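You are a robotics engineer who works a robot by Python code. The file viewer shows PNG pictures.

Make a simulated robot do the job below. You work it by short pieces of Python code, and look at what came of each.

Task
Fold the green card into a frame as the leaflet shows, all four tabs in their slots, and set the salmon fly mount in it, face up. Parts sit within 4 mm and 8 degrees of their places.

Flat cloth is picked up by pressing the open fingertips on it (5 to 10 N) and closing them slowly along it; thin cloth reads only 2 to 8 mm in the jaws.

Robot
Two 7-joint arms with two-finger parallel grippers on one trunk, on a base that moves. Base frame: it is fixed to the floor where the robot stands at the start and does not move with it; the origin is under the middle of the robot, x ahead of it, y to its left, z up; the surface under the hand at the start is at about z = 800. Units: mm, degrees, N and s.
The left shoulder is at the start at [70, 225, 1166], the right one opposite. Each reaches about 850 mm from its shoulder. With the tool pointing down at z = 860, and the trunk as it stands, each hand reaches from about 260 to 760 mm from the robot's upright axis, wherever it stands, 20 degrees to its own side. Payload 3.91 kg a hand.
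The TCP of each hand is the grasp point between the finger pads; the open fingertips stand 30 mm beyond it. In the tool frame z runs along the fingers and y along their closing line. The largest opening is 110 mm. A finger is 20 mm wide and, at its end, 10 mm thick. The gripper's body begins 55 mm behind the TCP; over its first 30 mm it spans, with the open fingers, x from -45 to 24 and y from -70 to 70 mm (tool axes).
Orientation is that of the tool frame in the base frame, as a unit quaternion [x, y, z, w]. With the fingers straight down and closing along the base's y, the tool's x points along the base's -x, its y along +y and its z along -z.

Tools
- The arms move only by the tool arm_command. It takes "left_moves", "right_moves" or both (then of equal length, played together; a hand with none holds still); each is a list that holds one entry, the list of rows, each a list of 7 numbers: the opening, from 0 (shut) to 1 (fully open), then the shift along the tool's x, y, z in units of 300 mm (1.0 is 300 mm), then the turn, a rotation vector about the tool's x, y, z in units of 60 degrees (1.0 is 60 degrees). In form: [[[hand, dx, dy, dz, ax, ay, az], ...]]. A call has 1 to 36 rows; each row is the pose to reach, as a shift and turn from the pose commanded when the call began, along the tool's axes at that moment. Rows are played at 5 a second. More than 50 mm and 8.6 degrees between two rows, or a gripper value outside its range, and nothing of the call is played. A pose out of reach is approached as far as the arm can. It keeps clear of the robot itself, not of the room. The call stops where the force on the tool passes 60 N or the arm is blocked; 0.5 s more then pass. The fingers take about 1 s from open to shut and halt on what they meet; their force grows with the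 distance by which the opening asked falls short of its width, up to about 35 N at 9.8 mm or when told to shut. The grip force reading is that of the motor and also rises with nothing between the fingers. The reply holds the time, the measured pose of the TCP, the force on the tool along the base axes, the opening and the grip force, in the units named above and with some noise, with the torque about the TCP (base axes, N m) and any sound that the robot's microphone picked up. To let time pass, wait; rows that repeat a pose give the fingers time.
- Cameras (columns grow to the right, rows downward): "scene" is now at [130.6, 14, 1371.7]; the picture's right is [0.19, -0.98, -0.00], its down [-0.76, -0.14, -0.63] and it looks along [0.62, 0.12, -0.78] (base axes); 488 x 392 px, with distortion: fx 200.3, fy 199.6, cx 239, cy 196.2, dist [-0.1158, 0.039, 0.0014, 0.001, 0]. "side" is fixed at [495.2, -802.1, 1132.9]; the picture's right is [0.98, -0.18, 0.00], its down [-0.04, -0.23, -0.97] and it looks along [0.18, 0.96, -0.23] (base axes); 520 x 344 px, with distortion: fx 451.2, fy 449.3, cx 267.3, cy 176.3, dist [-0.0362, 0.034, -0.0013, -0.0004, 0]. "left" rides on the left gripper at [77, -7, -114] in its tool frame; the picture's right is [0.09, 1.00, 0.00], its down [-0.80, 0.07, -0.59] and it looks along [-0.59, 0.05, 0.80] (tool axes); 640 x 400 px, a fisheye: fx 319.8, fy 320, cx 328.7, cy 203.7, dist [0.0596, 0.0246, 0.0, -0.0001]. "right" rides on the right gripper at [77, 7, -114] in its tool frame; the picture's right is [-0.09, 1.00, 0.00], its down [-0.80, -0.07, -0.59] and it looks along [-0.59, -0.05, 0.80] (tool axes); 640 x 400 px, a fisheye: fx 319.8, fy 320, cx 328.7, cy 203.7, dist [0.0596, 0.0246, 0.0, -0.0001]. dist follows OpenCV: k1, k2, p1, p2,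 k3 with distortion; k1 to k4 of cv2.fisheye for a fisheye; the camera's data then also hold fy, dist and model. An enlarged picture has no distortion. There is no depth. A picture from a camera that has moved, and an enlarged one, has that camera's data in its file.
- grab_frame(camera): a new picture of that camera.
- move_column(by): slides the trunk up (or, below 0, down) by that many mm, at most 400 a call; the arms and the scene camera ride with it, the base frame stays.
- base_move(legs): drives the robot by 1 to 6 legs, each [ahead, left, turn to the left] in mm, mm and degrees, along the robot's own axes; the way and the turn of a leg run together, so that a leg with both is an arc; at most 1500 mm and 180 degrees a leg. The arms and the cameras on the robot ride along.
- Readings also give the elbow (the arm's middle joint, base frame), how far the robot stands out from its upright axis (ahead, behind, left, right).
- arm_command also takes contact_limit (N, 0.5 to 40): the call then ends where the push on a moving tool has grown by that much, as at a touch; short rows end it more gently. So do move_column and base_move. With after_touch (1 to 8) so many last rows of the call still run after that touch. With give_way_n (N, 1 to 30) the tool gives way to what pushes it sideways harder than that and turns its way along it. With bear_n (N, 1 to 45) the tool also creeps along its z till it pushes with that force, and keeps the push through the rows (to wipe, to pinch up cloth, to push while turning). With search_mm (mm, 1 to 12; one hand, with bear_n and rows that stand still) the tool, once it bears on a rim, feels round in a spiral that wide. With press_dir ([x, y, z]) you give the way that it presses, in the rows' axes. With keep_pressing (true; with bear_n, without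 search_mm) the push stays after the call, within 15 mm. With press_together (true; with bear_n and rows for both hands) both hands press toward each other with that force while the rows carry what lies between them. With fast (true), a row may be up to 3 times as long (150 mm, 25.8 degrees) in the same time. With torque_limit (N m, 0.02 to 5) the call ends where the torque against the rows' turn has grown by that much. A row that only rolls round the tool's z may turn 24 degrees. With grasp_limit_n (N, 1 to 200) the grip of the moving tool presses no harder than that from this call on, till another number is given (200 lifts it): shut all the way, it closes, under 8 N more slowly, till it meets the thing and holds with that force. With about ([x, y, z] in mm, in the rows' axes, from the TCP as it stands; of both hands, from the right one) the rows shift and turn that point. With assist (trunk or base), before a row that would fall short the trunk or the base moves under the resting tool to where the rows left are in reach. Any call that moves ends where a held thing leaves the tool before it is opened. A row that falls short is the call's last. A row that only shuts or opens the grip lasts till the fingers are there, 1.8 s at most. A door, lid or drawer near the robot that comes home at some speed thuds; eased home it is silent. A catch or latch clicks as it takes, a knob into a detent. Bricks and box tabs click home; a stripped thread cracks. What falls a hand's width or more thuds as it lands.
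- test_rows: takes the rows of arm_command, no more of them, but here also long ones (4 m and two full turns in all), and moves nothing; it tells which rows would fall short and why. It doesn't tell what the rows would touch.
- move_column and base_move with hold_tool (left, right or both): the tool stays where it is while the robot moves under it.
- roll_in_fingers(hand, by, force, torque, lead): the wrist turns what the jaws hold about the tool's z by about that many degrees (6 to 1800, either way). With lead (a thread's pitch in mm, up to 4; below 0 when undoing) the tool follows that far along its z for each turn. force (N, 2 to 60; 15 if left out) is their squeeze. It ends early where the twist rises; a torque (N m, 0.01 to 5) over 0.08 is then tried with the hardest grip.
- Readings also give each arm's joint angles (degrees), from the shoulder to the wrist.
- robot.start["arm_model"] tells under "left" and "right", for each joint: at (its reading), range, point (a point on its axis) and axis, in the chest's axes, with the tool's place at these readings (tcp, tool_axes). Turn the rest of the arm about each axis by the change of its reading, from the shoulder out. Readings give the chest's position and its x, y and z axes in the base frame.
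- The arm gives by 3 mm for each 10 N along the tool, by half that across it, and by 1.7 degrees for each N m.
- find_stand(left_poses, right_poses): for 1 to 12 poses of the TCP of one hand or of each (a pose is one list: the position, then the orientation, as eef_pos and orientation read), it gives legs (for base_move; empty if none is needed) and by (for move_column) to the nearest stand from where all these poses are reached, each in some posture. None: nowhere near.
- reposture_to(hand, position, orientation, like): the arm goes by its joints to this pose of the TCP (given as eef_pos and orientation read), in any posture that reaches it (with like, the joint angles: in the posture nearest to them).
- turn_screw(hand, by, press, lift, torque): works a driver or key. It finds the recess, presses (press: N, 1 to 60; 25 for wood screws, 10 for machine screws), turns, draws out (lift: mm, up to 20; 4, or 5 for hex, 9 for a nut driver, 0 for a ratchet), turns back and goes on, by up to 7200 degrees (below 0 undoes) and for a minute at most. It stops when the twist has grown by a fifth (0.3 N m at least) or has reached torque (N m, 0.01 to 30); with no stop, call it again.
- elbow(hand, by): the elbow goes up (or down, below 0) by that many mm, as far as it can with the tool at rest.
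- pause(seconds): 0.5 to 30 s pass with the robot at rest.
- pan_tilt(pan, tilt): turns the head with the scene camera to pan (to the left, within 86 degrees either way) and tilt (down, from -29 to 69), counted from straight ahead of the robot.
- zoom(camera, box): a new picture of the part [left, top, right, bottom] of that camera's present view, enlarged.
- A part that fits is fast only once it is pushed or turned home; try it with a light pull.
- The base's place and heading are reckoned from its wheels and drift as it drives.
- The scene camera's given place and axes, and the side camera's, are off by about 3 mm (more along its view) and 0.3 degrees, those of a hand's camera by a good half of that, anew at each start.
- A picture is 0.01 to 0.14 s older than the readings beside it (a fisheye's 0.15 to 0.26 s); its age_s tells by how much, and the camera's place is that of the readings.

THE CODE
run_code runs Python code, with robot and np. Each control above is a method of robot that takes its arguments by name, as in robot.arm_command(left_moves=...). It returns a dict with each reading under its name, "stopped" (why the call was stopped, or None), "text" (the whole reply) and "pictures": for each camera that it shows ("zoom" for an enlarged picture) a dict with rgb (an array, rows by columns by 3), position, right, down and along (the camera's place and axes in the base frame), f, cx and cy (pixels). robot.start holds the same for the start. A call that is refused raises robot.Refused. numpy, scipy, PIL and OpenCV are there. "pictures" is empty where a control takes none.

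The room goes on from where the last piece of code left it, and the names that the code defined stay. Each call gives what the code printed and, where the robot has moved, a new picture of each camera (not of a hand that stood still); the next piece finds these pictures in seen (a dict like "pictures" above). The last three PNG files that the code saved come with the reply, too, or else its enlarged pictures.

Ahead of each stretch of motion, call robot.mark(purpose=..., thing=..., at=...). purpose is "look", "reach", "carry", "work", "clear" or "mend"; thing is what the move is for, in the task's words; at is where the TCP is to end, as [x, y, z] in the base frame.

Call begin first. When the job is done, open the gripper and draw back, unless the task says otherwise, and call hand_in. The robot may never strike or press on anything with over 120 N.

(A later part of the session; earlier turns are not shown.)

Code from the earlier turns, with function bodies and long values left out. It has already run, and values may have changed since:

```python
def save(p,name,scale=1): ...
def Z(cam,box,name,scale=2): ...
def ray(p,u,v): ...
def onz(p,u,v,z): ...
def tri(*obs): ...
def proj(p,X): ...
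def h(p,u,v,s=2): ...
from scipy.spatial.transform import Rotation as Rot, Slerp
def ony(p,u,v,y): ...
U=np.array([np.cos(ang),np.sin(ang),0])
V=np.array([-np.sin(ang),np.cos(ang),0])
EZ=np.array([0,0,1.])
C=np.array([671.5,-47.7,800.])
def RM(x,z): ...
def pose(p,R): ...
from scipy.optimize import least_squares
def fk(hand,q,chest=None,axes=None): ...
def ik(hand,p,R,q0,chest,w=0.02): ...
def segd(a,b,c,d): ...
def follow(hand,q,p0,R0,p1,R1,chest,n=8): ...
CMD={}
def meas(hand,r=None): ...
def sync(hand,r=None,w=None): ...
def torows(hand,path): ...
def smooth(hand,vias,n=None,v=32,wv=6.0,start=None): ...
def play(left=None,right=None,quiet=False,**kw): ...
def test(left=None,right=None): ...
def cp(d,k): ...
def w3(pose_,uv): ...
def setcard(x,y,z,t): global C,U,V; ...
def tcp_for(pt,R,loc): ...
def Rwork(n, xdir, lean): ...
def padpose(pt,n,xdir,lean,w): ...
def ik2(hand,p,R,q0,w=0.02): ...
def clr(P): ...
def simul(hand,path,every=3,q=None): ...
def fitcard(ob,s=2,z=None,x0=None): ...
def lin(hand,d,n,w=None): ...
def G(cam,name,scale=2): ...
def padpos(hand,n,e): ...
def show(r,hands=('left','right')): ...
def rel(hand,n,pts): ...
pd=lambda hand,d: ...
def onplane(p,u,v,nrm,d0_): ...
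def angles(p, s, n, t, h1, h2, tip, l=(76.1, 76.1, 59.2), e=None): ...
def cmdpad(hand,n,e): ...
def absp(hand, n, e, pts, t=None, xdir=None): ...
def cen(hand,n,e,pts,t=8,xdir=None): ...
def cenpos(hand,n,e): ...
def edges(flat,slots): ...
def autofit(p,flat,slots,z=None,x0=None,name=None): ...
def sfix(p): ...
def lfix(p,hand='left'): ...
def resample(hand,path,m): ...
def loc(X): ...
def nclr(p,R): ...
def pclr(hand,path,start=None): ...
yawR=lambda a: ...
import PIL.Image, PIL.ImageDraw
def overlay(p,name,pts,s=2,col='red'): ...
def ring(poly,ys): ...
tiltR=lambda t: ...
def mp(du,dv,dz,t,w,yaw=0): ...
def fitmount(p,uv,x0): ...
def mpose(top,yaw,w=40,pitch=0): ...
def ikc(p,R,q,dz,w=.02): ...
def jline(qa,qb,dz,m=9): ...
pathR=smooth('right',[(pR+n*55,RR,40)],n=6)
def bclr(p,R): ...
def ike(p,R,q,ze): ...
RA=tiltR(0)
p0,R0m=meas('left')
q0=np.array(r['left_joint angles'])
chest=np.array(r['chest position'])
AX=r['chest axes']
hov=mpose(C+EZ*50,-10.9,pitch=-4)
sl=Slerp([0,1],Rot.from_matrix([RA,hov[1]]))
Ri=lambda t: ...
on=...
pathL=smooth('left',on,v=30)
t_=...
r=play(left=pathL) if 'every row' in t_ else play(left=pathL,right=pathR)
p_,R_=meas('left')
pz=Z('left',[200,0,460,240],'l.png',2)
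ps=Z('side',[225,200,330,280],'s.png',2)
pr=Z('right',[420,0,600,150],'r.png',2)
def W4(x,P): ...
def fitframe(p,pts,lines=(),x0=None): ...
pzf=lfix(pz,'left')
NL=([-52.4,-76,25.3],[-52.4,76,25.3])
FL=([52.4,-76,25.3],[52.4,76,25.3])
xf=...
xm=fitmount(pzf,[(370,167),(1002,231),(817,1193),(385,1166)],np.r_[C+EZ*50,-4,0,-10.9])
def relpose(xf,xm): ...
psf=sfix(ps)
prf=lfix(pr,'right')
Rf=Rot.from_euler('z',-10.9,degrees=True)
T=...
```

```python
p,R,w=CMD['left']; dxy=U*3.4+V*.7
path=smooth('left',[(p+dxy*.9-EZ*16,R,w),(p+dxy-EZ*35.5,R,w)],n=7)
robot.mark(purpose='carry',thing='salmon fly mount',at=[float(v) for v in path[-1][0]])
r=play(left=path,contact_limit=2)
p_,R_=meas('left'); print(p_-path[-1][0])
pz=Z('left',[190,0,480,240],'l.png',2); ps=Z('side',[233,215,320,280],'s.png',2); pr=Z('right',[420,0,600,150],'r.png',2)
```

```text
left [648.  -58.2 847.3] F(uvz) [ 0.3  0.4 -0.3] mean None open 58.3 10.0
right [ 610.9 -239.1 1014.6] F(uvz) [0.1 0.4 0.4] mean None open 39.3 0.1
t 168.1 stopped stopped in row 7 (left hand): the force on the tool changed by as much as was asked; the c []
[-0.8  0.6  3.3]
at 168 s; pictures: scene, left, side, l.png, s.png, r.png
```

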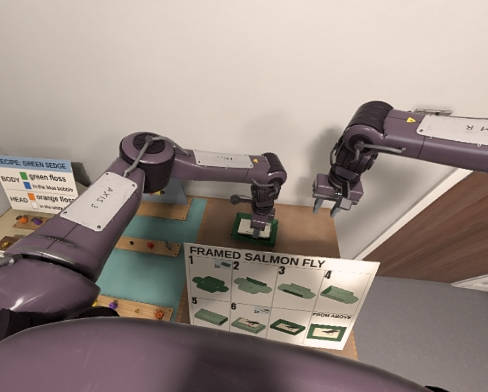

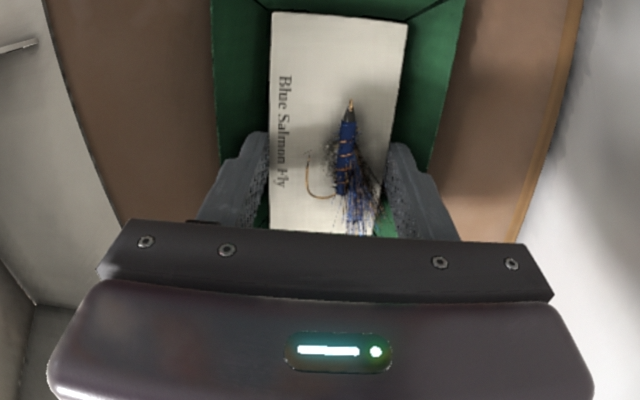

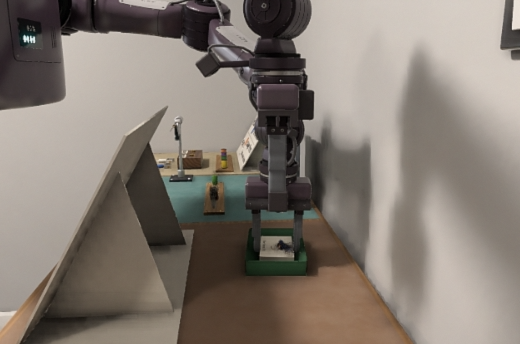

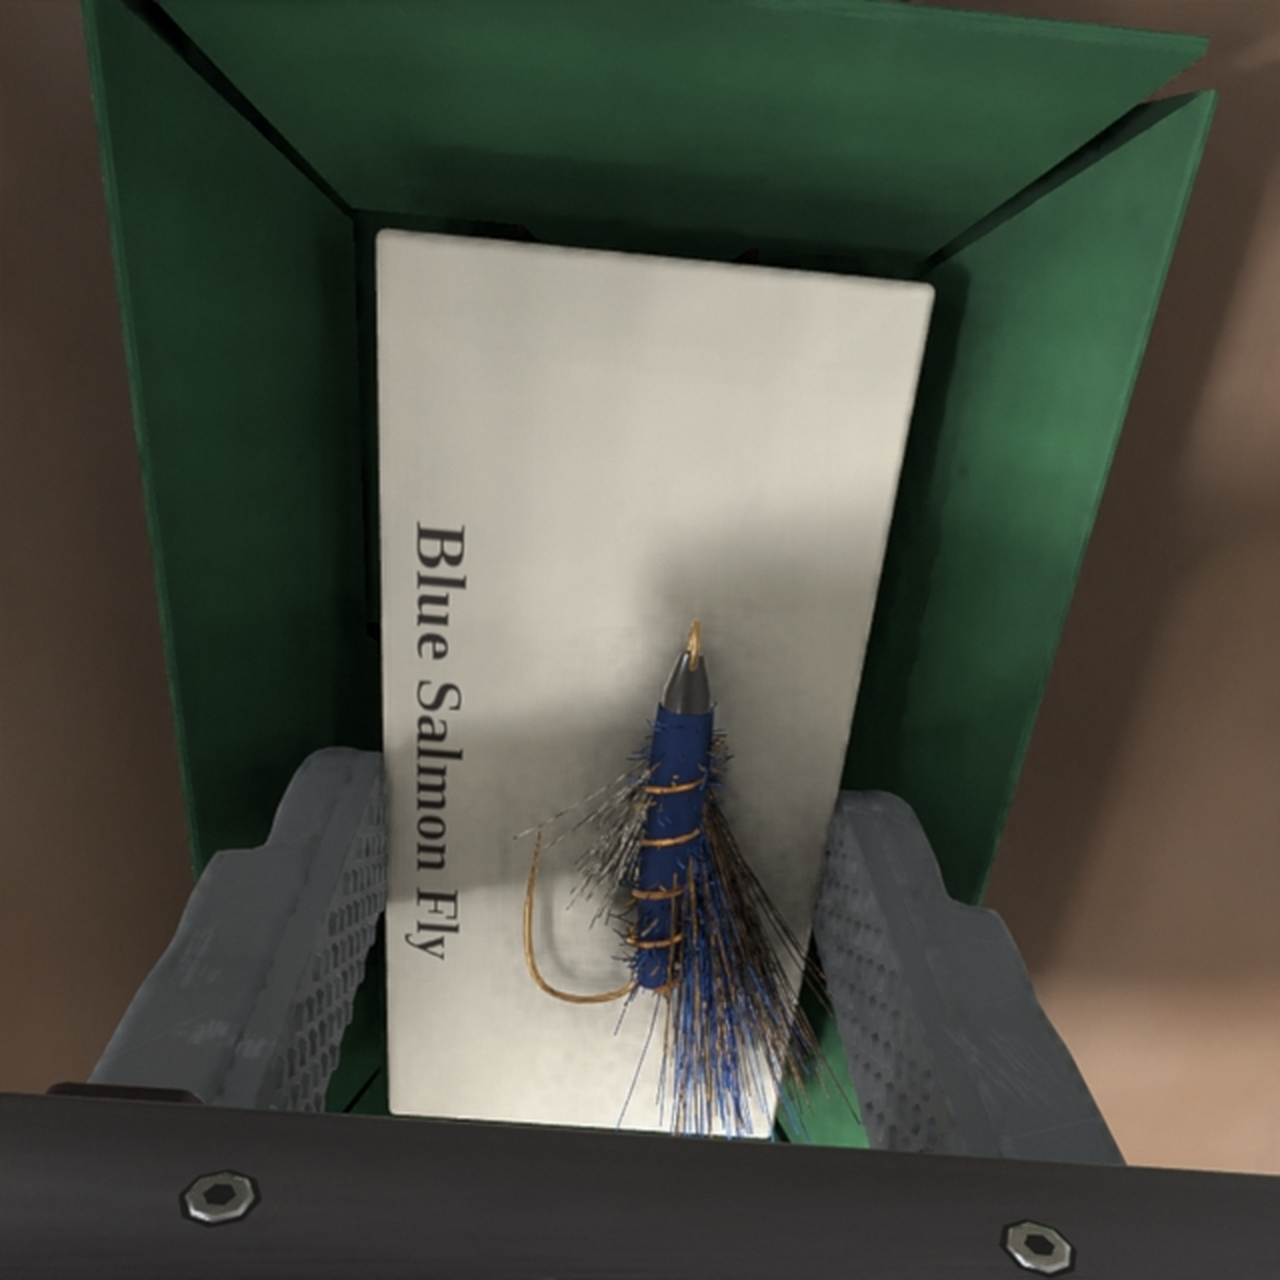

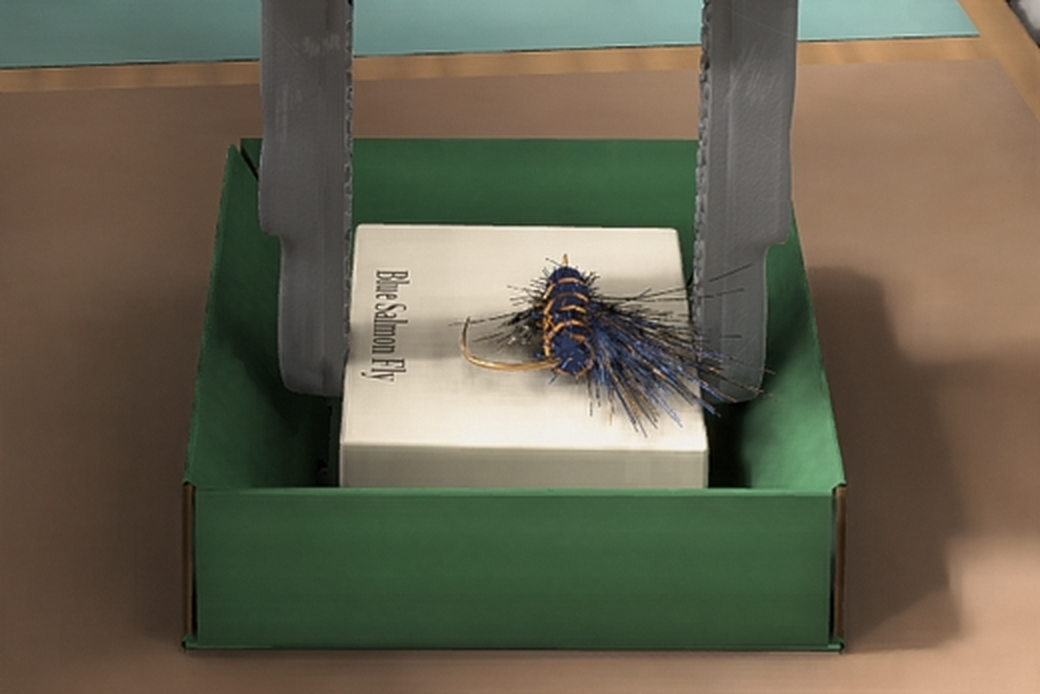

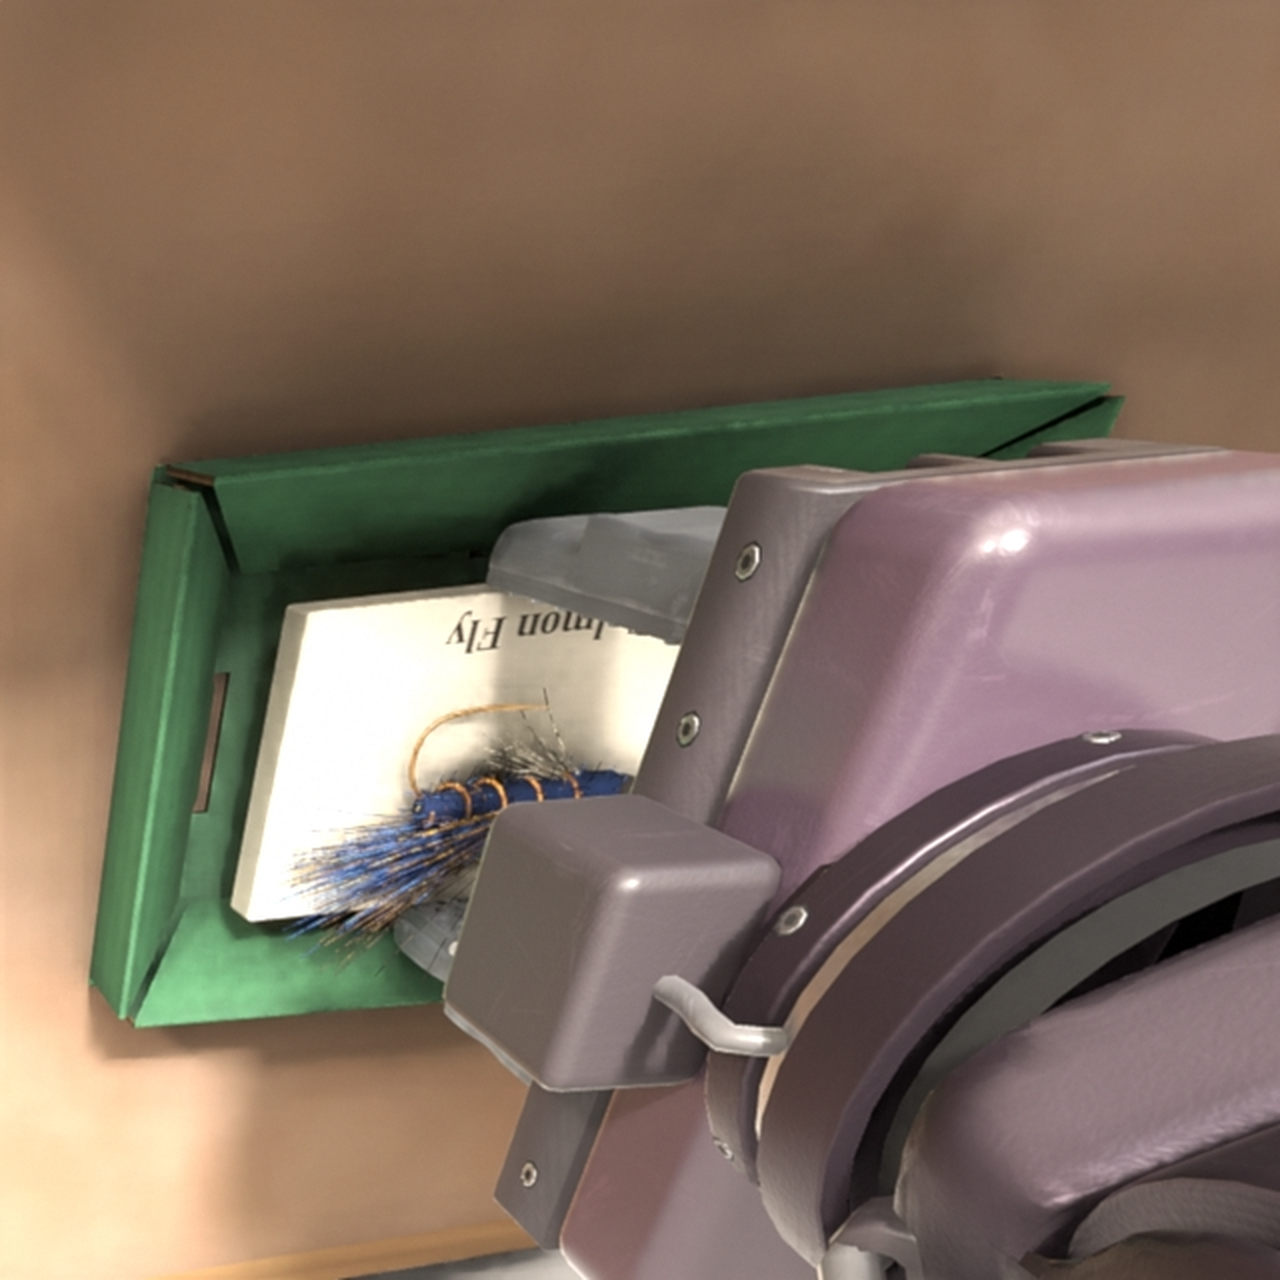

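```python
print(r['stopped'])
pzf=lfix(pz,'left')
xf=fitframe(pzf,[((1218,89),(52.4,76.1,25.3)),((1208,38),(49.2,79.4,25.3)),((352,209),(-32.5,60.3,1.6))],[((82,0),*NL),((194,878),*NL),((984,903),*FL),((760,0),[-49,79.4,25.3],[49,79.4,25.3])])
xm=fitmount(pzf,[(376,227),(936,283),(773,1138),(389,1113)],np.r_[C+EZ*18,-4,0,-10.9]); relpose(xf,xm)
psf=sfix(ps); prf=lfix(pr,'right')
T=[tri(h(psf,*a),h(prf,*b)) for a,b in (((339,445),(305,606)),((707,450),(247,921)),((196,490),(196,490)),((830,491),(124,1019)))]
for X,res in T: print(Rf.inv().apply(X-C),res)
print('end of mount vs ridge',Rf.inv().apply((T[0][0]+T[1][0]-T[2][0]-T[3][0])/2)+[0,-78.4,26])
O=(T[2][0]+T[3][0])/2+V*78.4-EZ*26
for nm,a in (('near outer',(278,370)),('near bottom',(310,395)),('far outer',(765,370)),('far bottom',(735,402))):
    print(nm,Rf.inv().apply(onplane(*h(psf,*a),V,O@V-20)-O))
for a in ((356,224),(678,228)): print('left end',Rf.inv().apply(onplane(*h(psf,*a),V,O@V+56.5)-O))
```

```text
stopped in row 7 (left hand): the force on the tool changed by as much as was asked; the commanded pose now lies on the row's line, as far along as the tool got
frame [648.88, -46.79, 799.51, -10.6] res [ 2.3  0.5 -3.2  1.3  2.1  0.3  1.7 -0.8 -0.2  2.2]
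mount [651.1, -44.63, 819.71, -3.27, 0.94, -10.84] res [ 0.   0.   0.  -0.2 -0.5  0.1  0.4  0.1]
mount top in frame [ 1.8  2.5 20.2] angles [-3.3  0.6 -0.3]
[-28.3 -55.3  23.4] [0.1, 0.1]
[ 30.7 -54.7  22.7] [0.6, 0.6]
[-49.4 -80.2  26.7] [0.4, 0.4]
[ 48.5 -79.5  26.9] [0.8, 0.8]
end of mount vs ridge [  1.7 -53.6  22.2]
near outer [-39.  -20.   21.1]
near bottom [-33.7 -20.   16.7]
far outer [ 41.9 -20.   21.4]
far bottom [ 37.  -20.   15.7]
left end [-27.7  56.5  17.7]
left end [30.8 56.5 17.1]
at 168 s; pictures: none, as the robot has not moved
```

```python
p,R,w=CMD['left']; dxy=-U*1.6-V*2.2
path=[[p+dxy*.7-EZ*.3,R,40],[p+dxy-EZ*1.2,R,40],[p+dxy-EZ*2.2,R,40]]
robot.mark(purpose='carry',thing='salmon fly mount',at=[float(v) for v in path[-1][0]])
r=play(left=path,contact_limit=2.5)
p_,R_=meas('left'); print(Rf.inv().apply(p_-p))
pz=Z('left',[190,0,480,240],'l.png',2); ps=Z('side',[233,215,320,280],'s.png',2); pr=Z('right',[420,0,600,150],'r.png',2)
```

```text
left [645.6 -60.  844.9] F(uvz) [-0.1 -0.8  0. ] mean None open 58.3 10.3
right [ 610.7 -239.2 1014.9] F(uvz) [-0.1  0.5  0.1] mean None open 39.3 0.1
t 169.0 stopped  []
[-2.  -2.2 -2.4]
at 169 s; pictures: scene, left, side, l.png, s.png, r.png
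```

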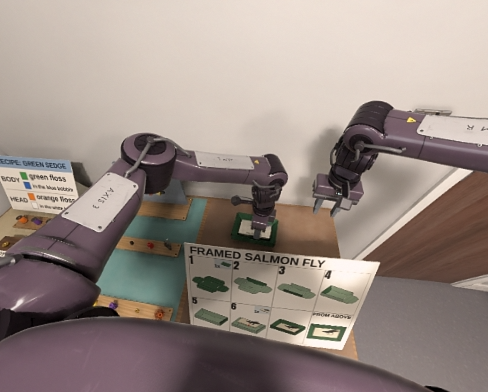

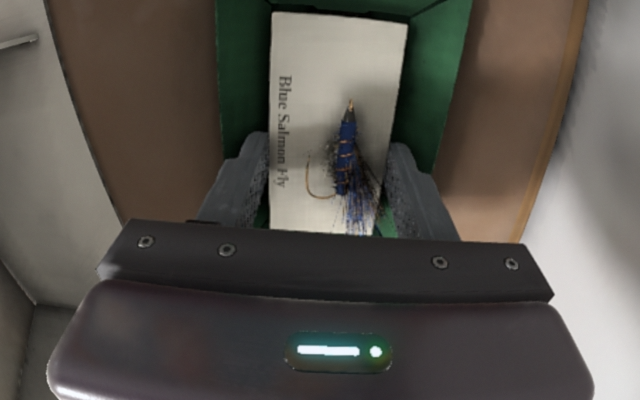

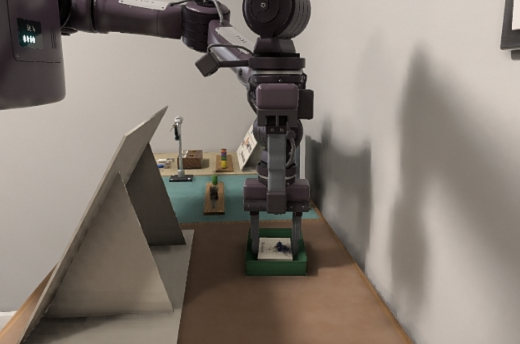

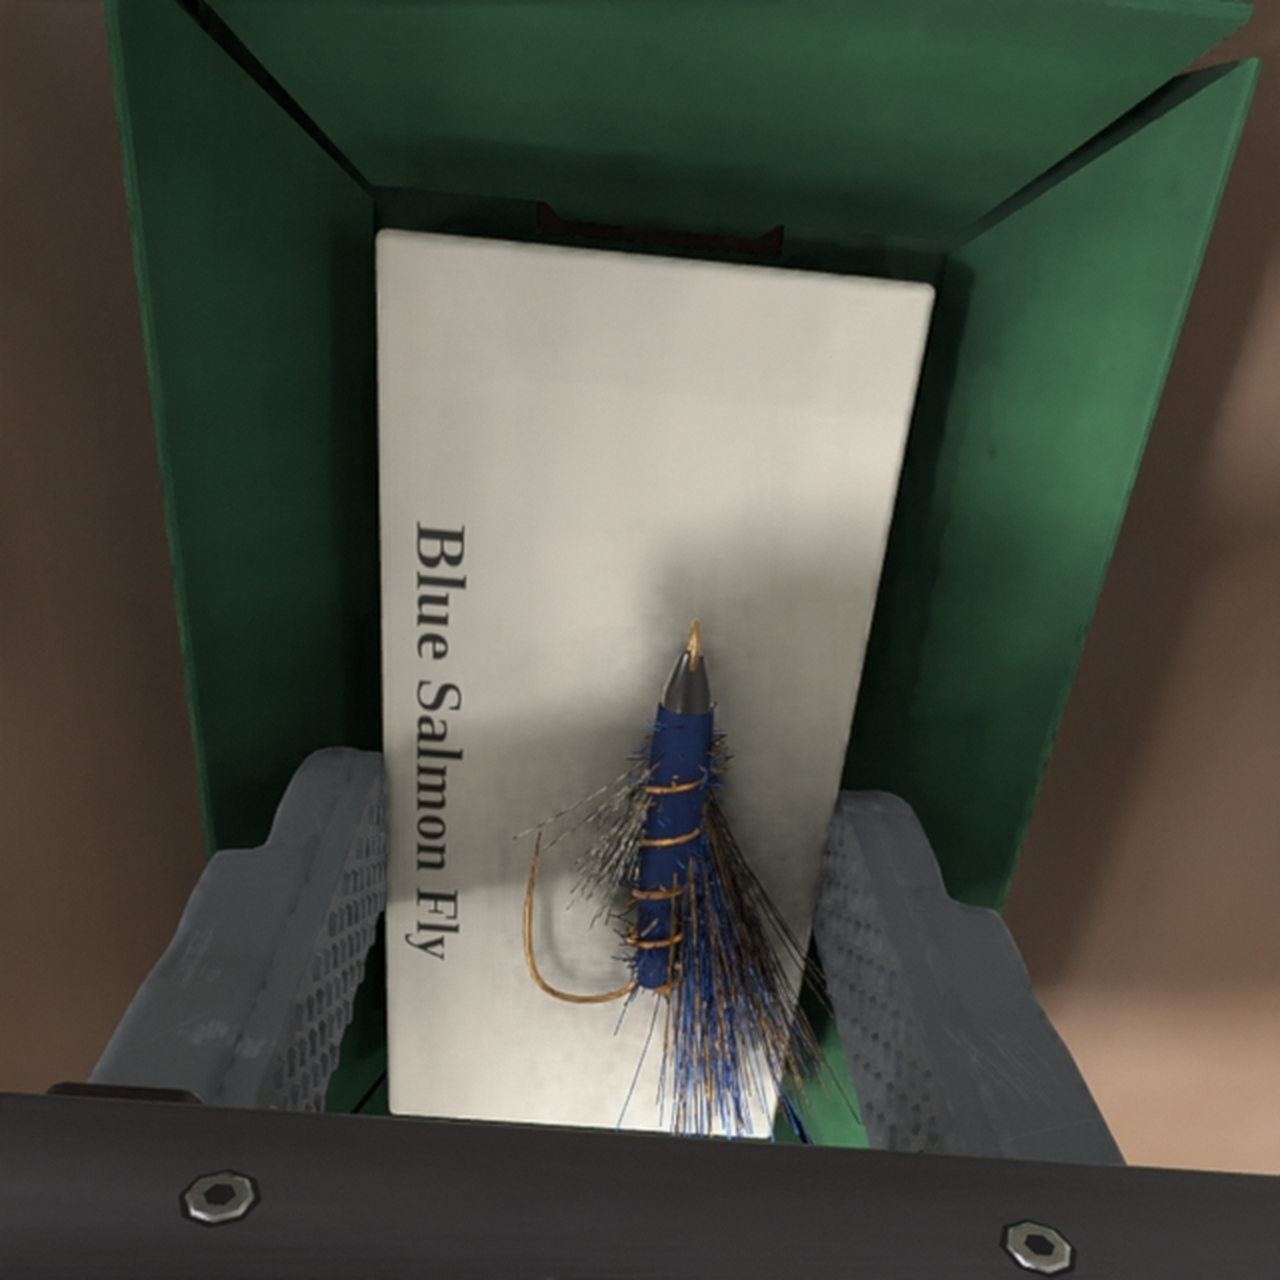

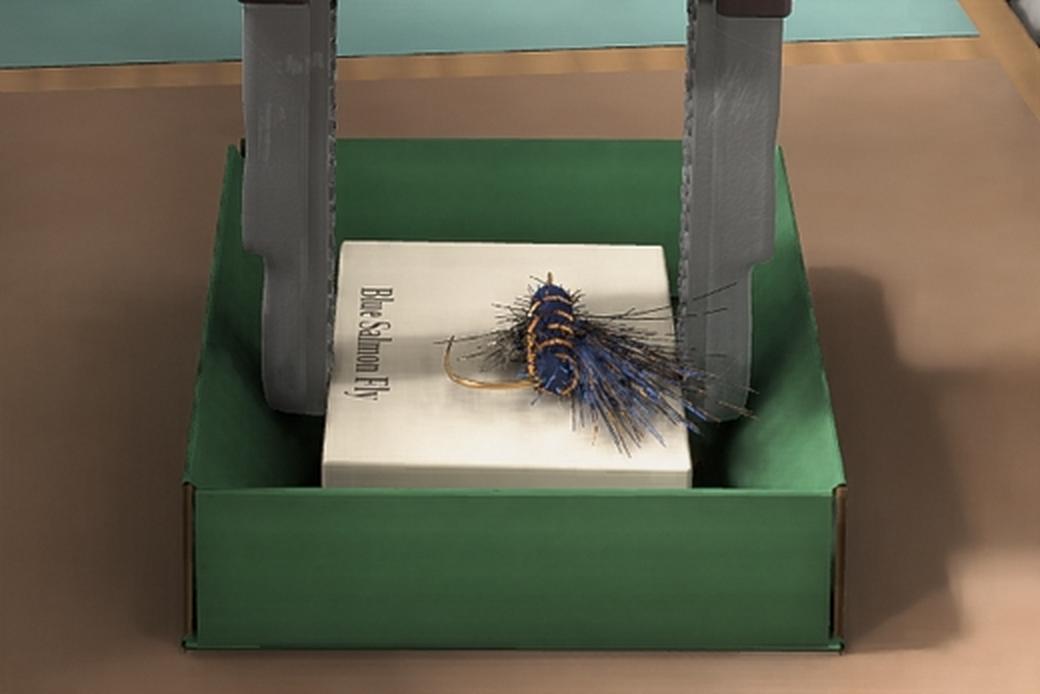

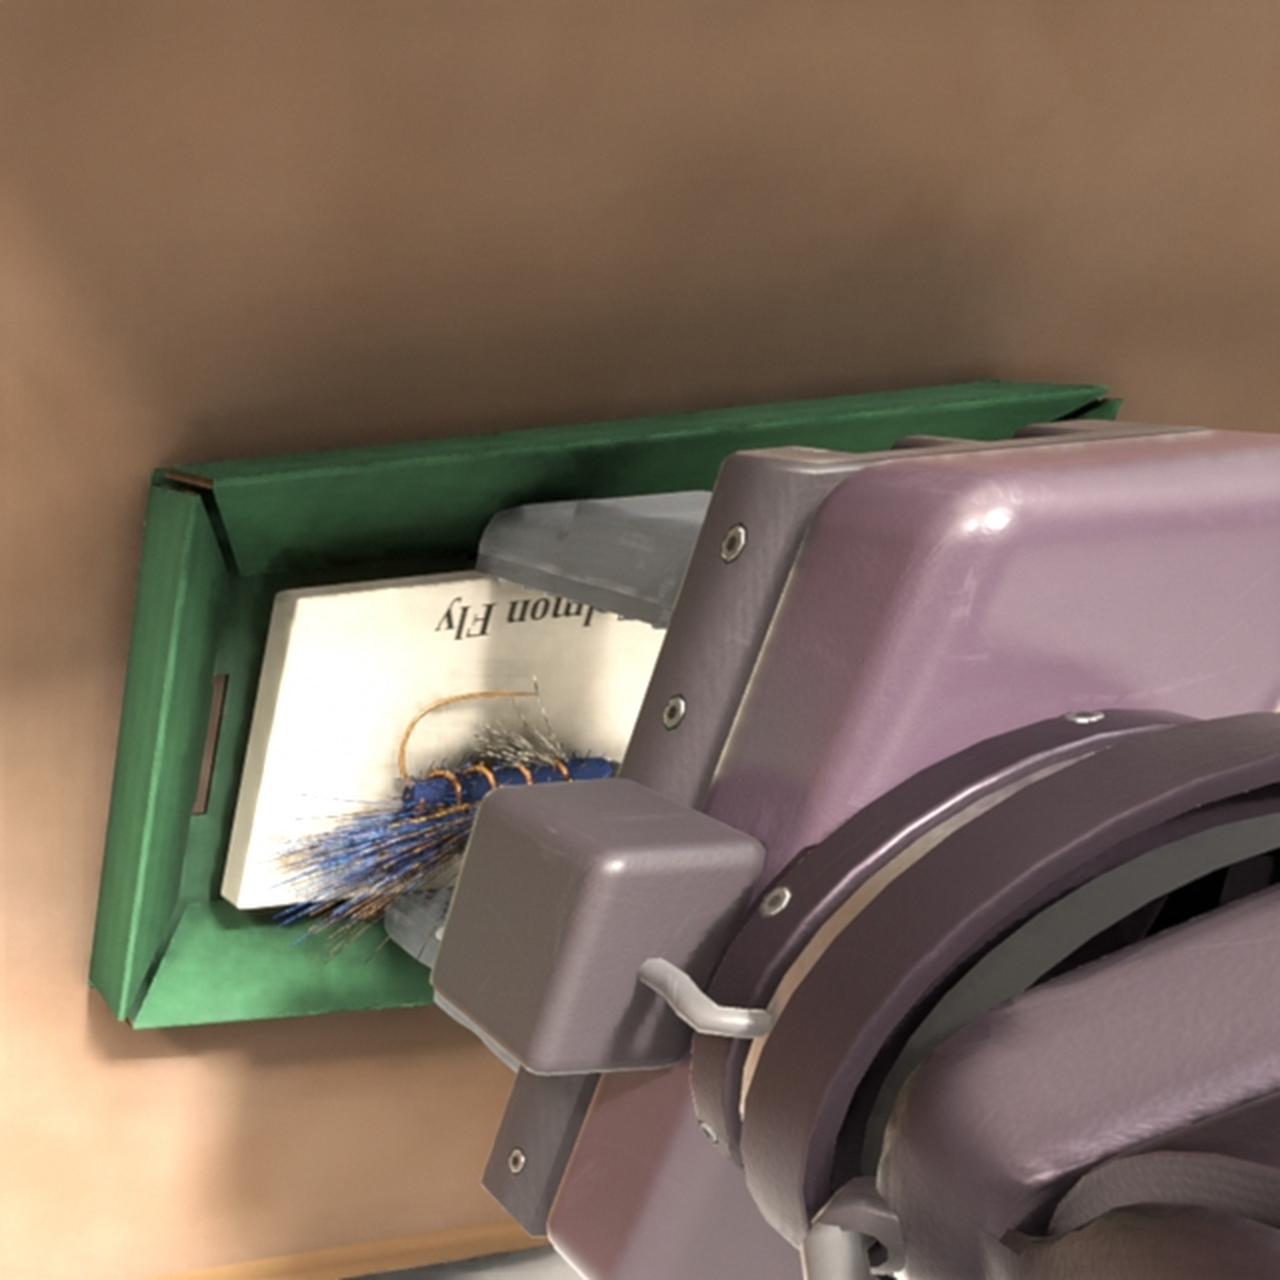

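```python
p,R,w=CMD['left']
robot.mark(purpose='clear',thing='salmon fly mount',at=[float(v) for v in p])
r=play(left=[[p,R,62.5]])
print([l for l in r['text'].split('\n') if 'heard' in l])
pz=Z('left',[190,0,480,240],'l.png',2); ps=Z('side',[233,215,320,280],'s.png',2)
```

```text
left [644.8 -58.8 845. ] F(uvz) [-0.3  0.1  3.9] mean [-0.07, -0.07, 0.9] open 62.5 0.6
right [ 610.4 -239.1 1015.2] F(uvz) [-0.5  0.5 -0.3] mean [-0.09, -0.15, -0.16] open 39.3 0.0
t 169.9 stopped  []
[]
at 170 s; pictures: scene, left, side, l.png, s.png
```

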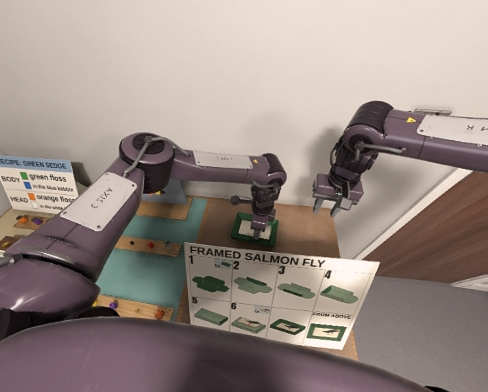

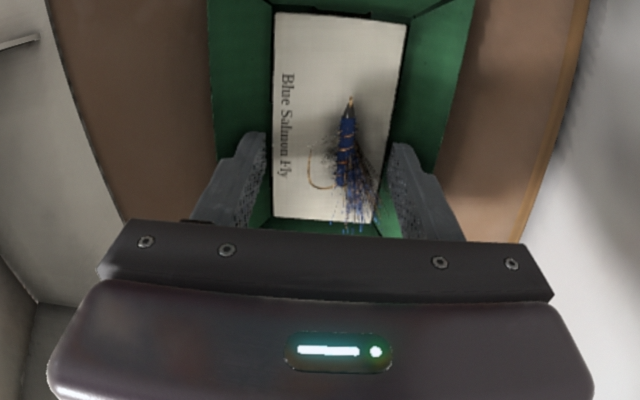

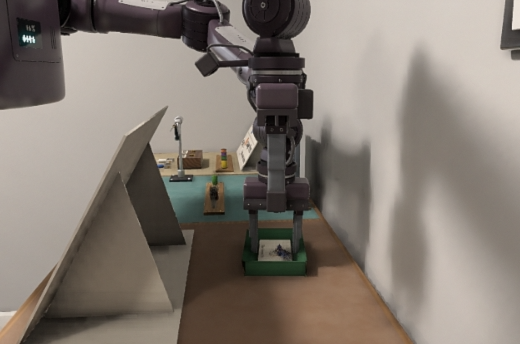

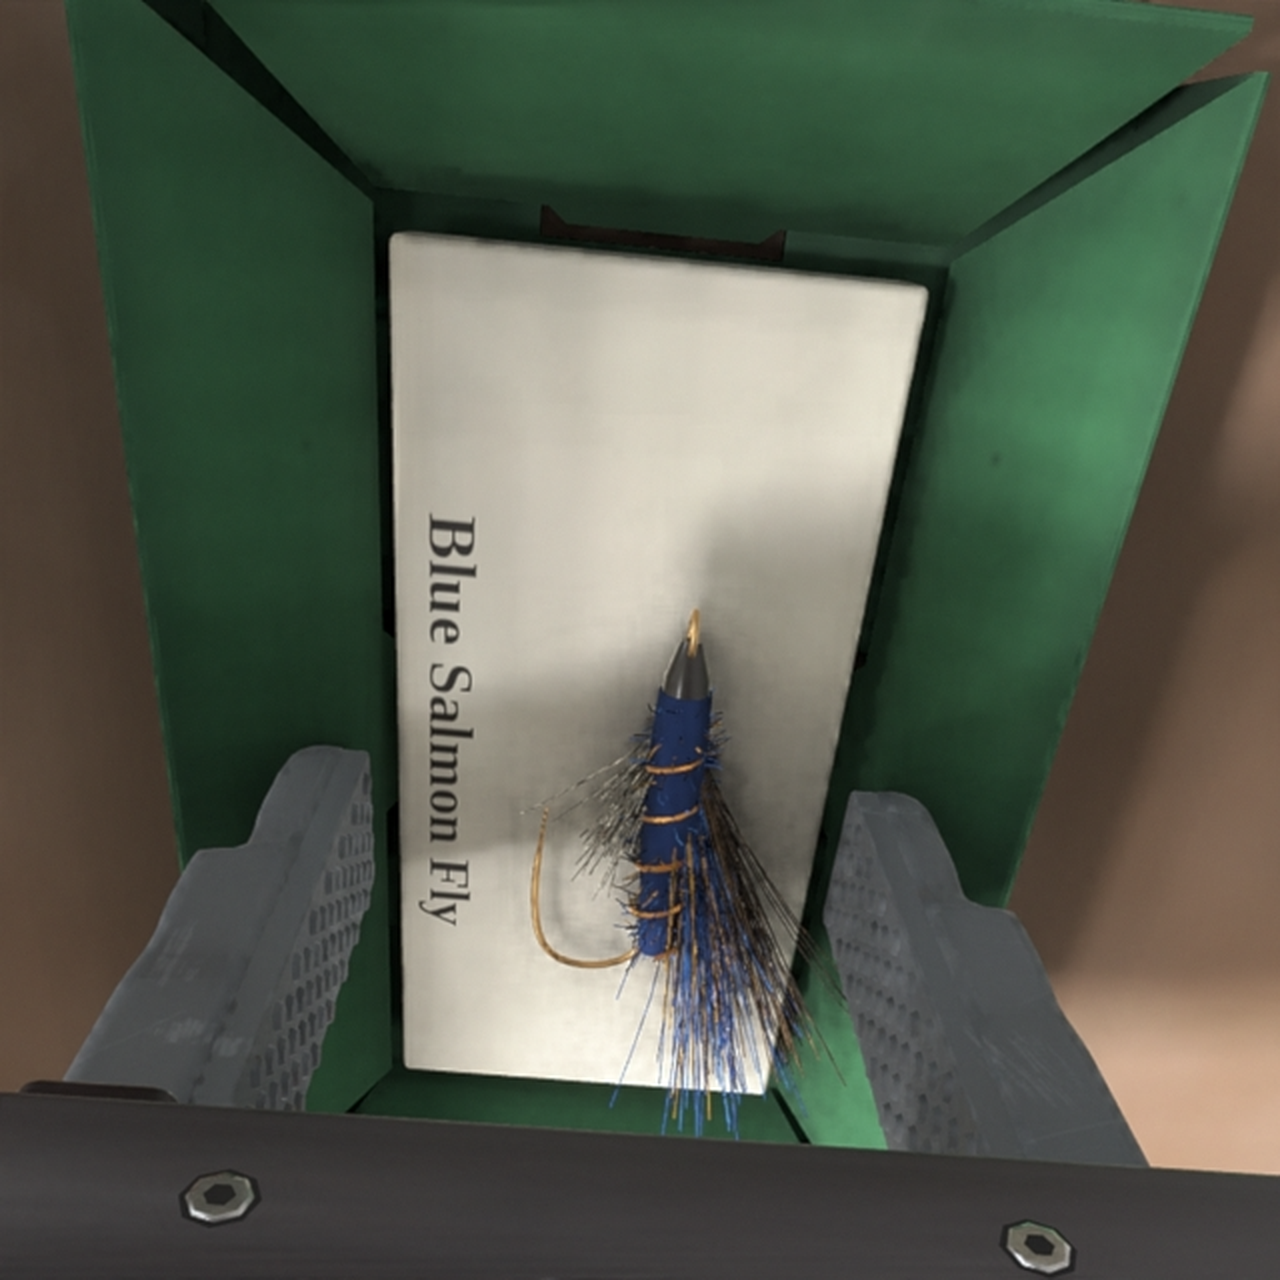

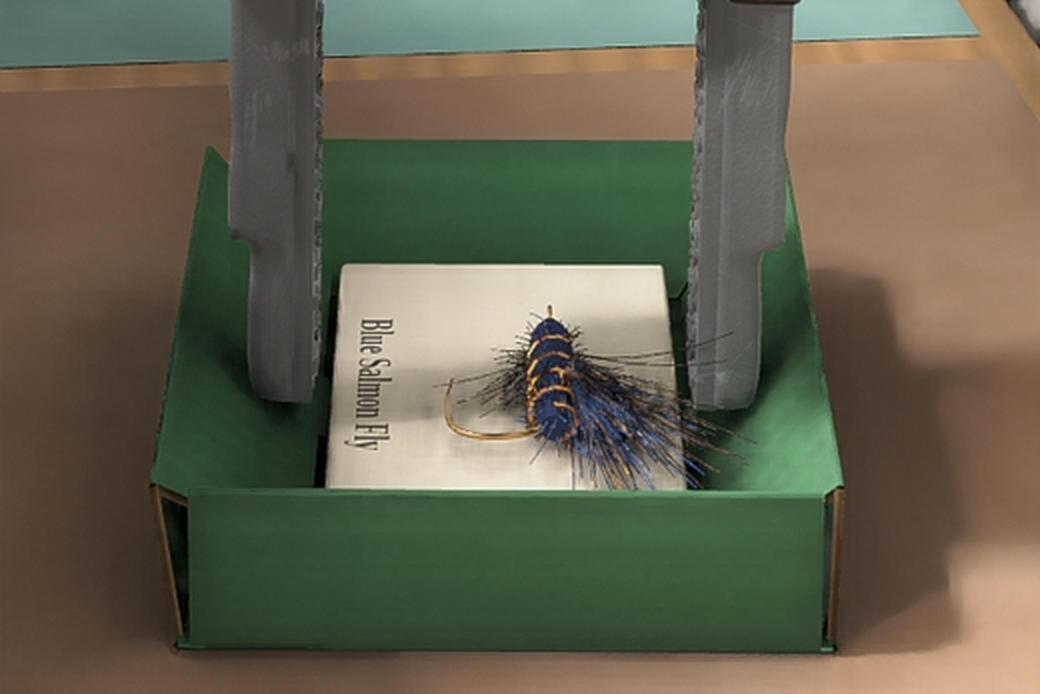

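```python
def Zg(cam,box,name,g=.5,scale=2):
    p=robot.zoom(camera=cam,box=box)['pictures']['zoom']; im=(255*(p['rgb']/255.)**g).astype(np.uint8)
    PIL.Image.fromarray(im).resize((im.shape[1]*scale,im.shape[0]*scale),PIL.Image.LANCZOS).save(name); return p
p1=Zg('left',[235,75,325,160],'a.png'); p2=Zg('side',[236,222,290,280],'b.png',.6); p3=Zg('right',[435,10,535,80],'c.png')
print(r['text'][:420])
```

```text
time: 169.9
left_eef_pos: [644.8, -58.8, 845.0]
left_orientation: [0.773, 0.634, 0.007, -0.016]
left_ft_force: [-0.3, 0.2, 3.9]
left_mean force: [-0.07, -0.07, 0.9]
left_ft_torque: [0.0, 0.15, -0.04]
left_opening: 62.5
left_finger_force: 0.6
left_joint angles: [84.7, 5.6, -112.2, 69.2, -68.6, 2.7, 62.3]
left_elbow: [542.8, 175.9, 1224.7]
right_eef_pos: [610.4, -239.1, 1015.2]
right_orientation: [0.094, 0.996, 0.001,
at 170 s; pictures: a.png, b.png, c.png
```

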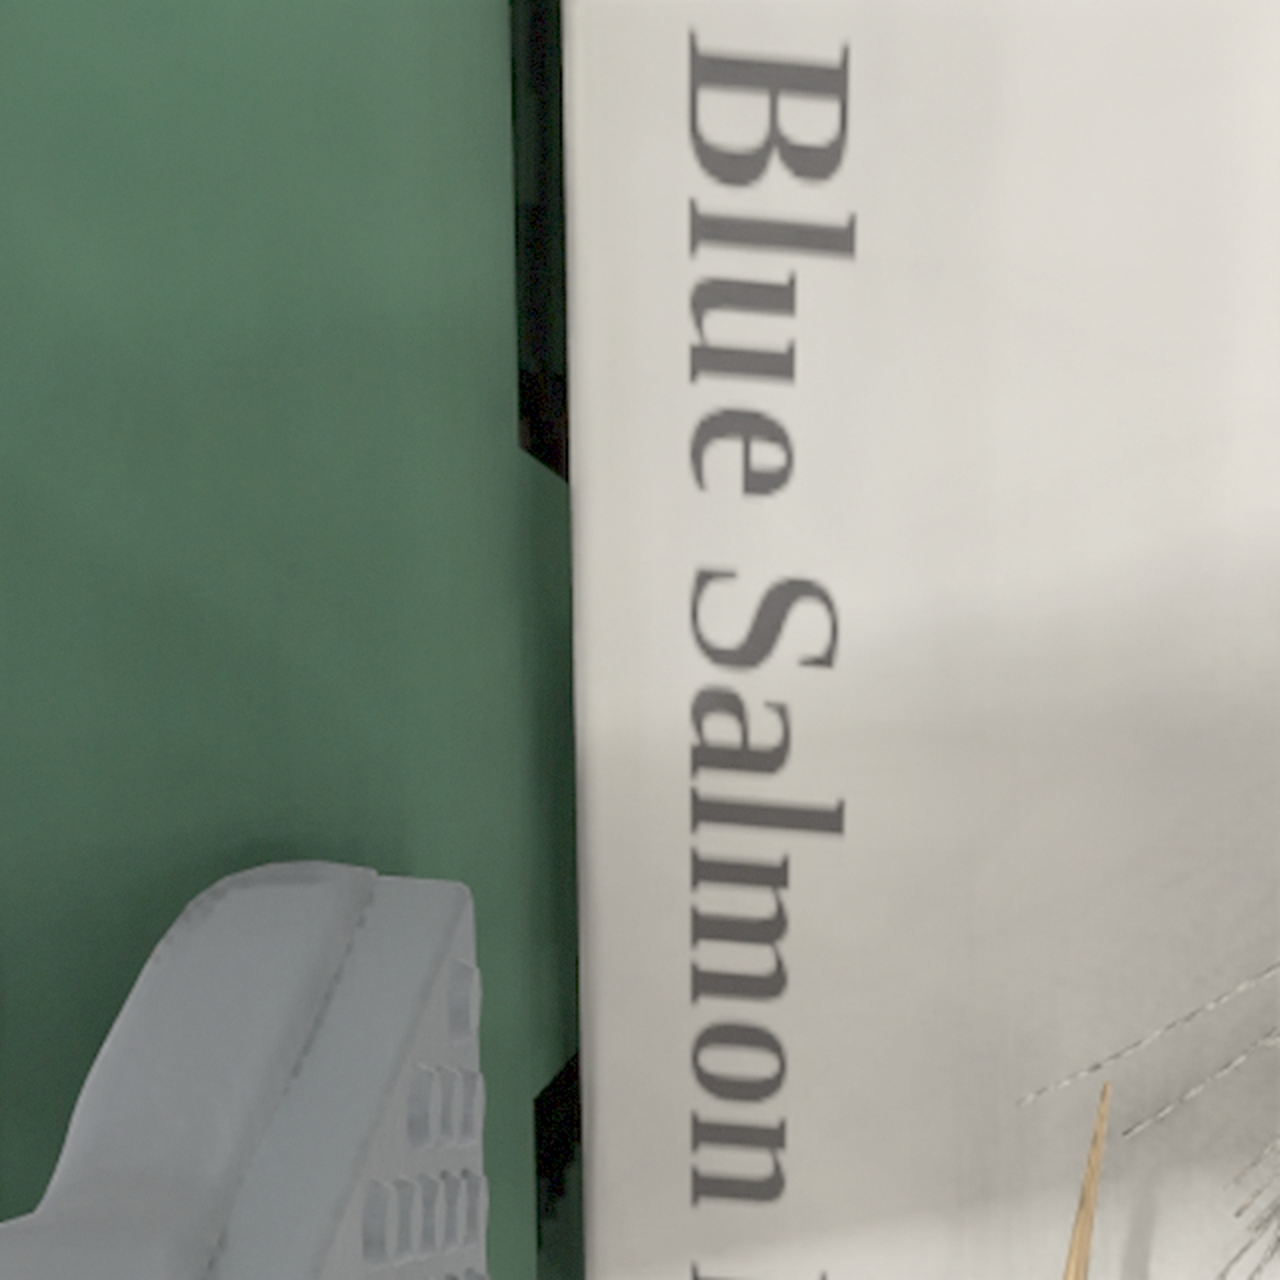

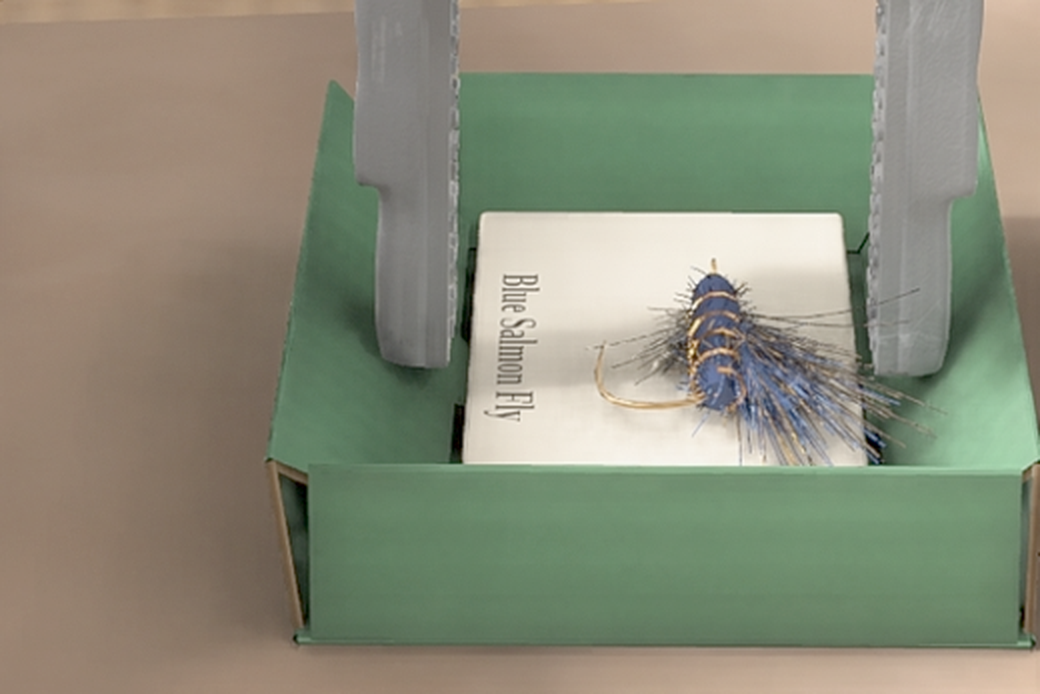

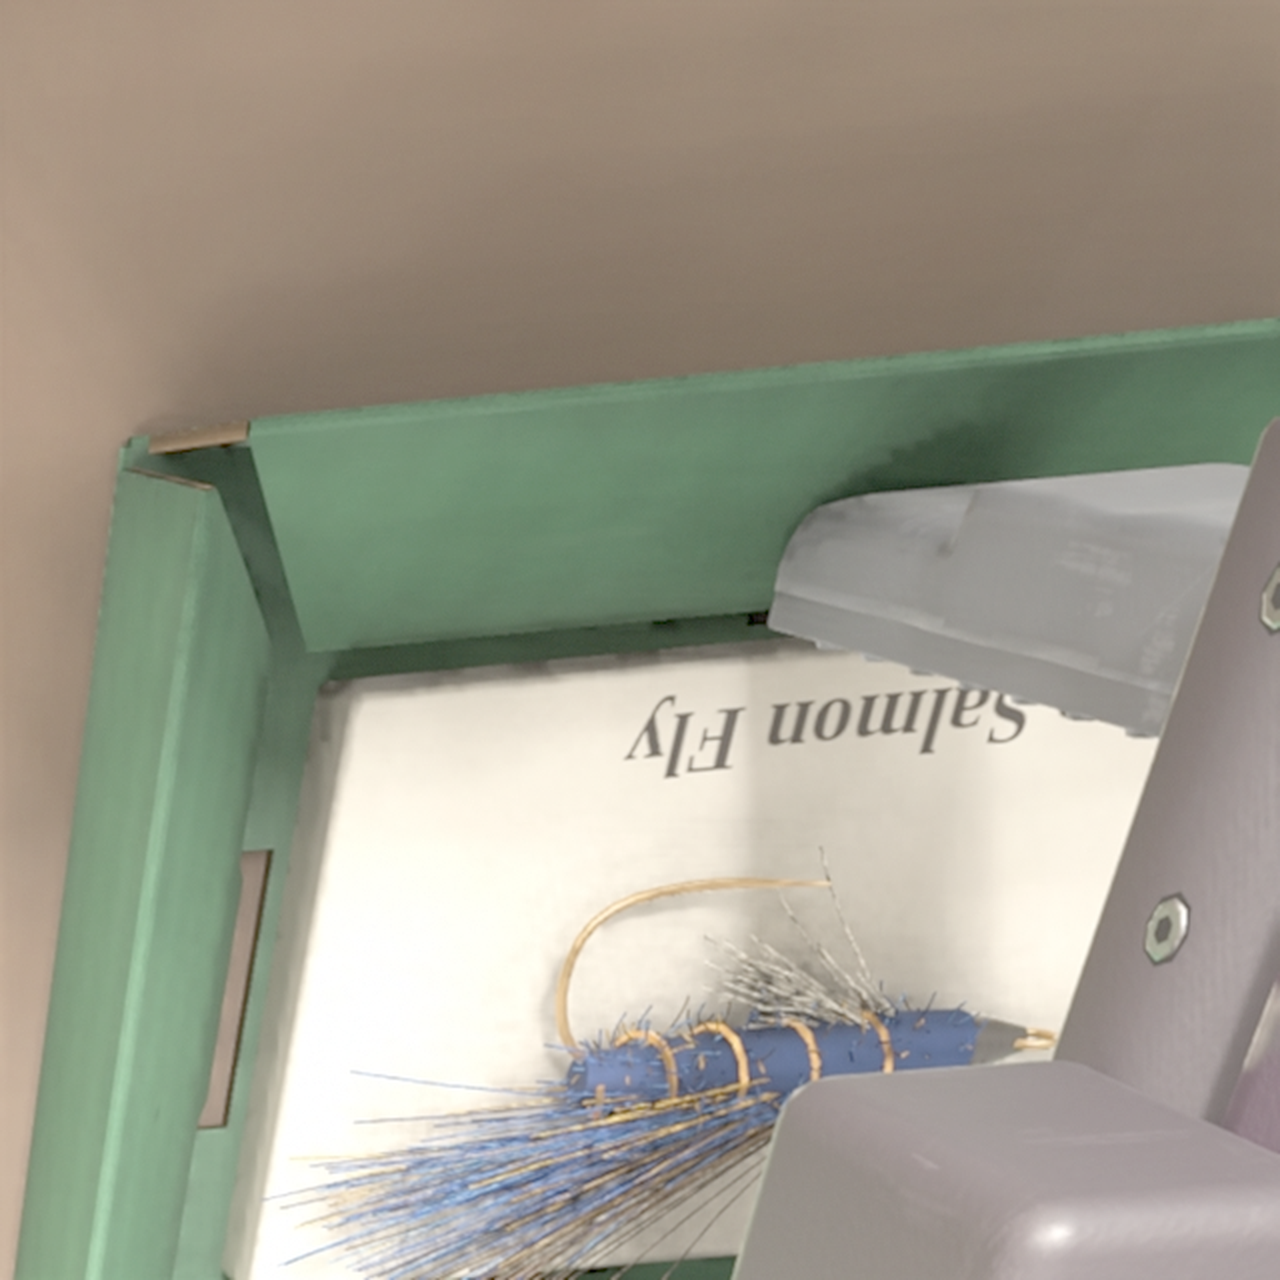

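```python
pzf=lfix(pz,'left'); psf=sfix(ps); p3f=lfix(p3,'right'); p2f=sfix(p2)
xf=fitframe(pzf,[((1254,16),(49.2,79.4,25.3)),((540,236),(-13.7,57.8,0)),((783,261),(13.7,57.8,0)),((372,187),(-32.3,60.3,1.6)),((957,246),(32.3,60.3,1.6))],[((1090,0),[-49,79.4,25.3],[49,79.4,25.3])])
xm=fitmount(pzf,[(389,231),(930,286),(768,1094),(403,1067)],np.r_[C+EZ*9,0,0,-10.9]); relpose(xf,xm)
Rmt=Rot.from_rotvec(np.radians(xm[3:])); Um,Vm,Zm=Rmt.as_matrix().T; Om=xm[:3]-Zm*9
L=lambda X:Rmt.inv().apply(X-Om)
print('panel right corner (mount frame)',L(onplane(*h(pzf,391,1068),Vm,Om@Vm-59.2)))
p_,R_=meas('left')
for nm,y in (('near',-41.25),('far',41.25)): print(nm,[L(p_+R_@[x,y+.7,30]) for x in (-10,10)])
T=[tri(h(p2f,*a),h(p3f,*b)) for a,b in (((268,460),(250,424)),((309,465),(212,487)),((298,641),(128,440)))]
for X,res in T: print(Rf.inv().apply(X-T[1][0])+[-49.2,-78.4,26],res)
O=T[1][0]+U*49.2+V*78.4-EZ*26
print('panel corner',Rf.inv().apply(onplane(*h(p3f,306,652),V,O@V-59.2)-O),'mount corner',Rf.inv().apply(onz(*h(p3f,355,680),O[2]+9)-O))
for nm,a in (('near pad edge',(447,367)),('near outer',(377,330)),('far pad edge',(876,375)),('far outer',(947,340))):
    print(nm,Rf.inv().apply(onplane(*h(p2f,*a),V,O@V-20)-O))
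print('O',O,C)
```

```text
frame [647.38, -49.02, 802.97, -10.93] res [ 1.6  0.4  0.8 -1.1 -0.7 -1.5  0.8  1.6 -3.   1.4  0.7]
mount [647.33, -48.75, 810.82, -0.04, 0.03, -10.93] res [ 0.   0.1  0.1 -0.3 -1.   0.1  0.8  0.2]
mount top in frame [-0.1  0.3  7.8] angles [-0.  0. -0.]
panel right corner (mount frame) [-32.3 -59.2   6.1]
near [array([-41.7, -19.2,  13.5]), array([-41.5,   0.8,  14.1])]
far [array([ 40.8, -19.7,  12.2]), array([41. ,  0.3, 12.9])]
[-54.4 -75.8  25.7] [1.4, 1.4]
[-49.2 -78.4  26. ] [0.7, 0.7]
[-51.1 -77.6  -0.7] [0.6, 0.6]
panel corner [-31.6 -59.2   5.3] mount corner [-29.3 -55.4   9. ]
near pad edge [-32.8 -20.   15.6]
near outer [-43.2 -20.   21.4]
far pad edge [ 30.9 -20.   14.5]
far outer [ 41.4 -20.   20.1]
O [646.6 -49.9 802.6] [648.  -48.4 801.8]
at 170 s; pictures: none, as the robot has not moved
```

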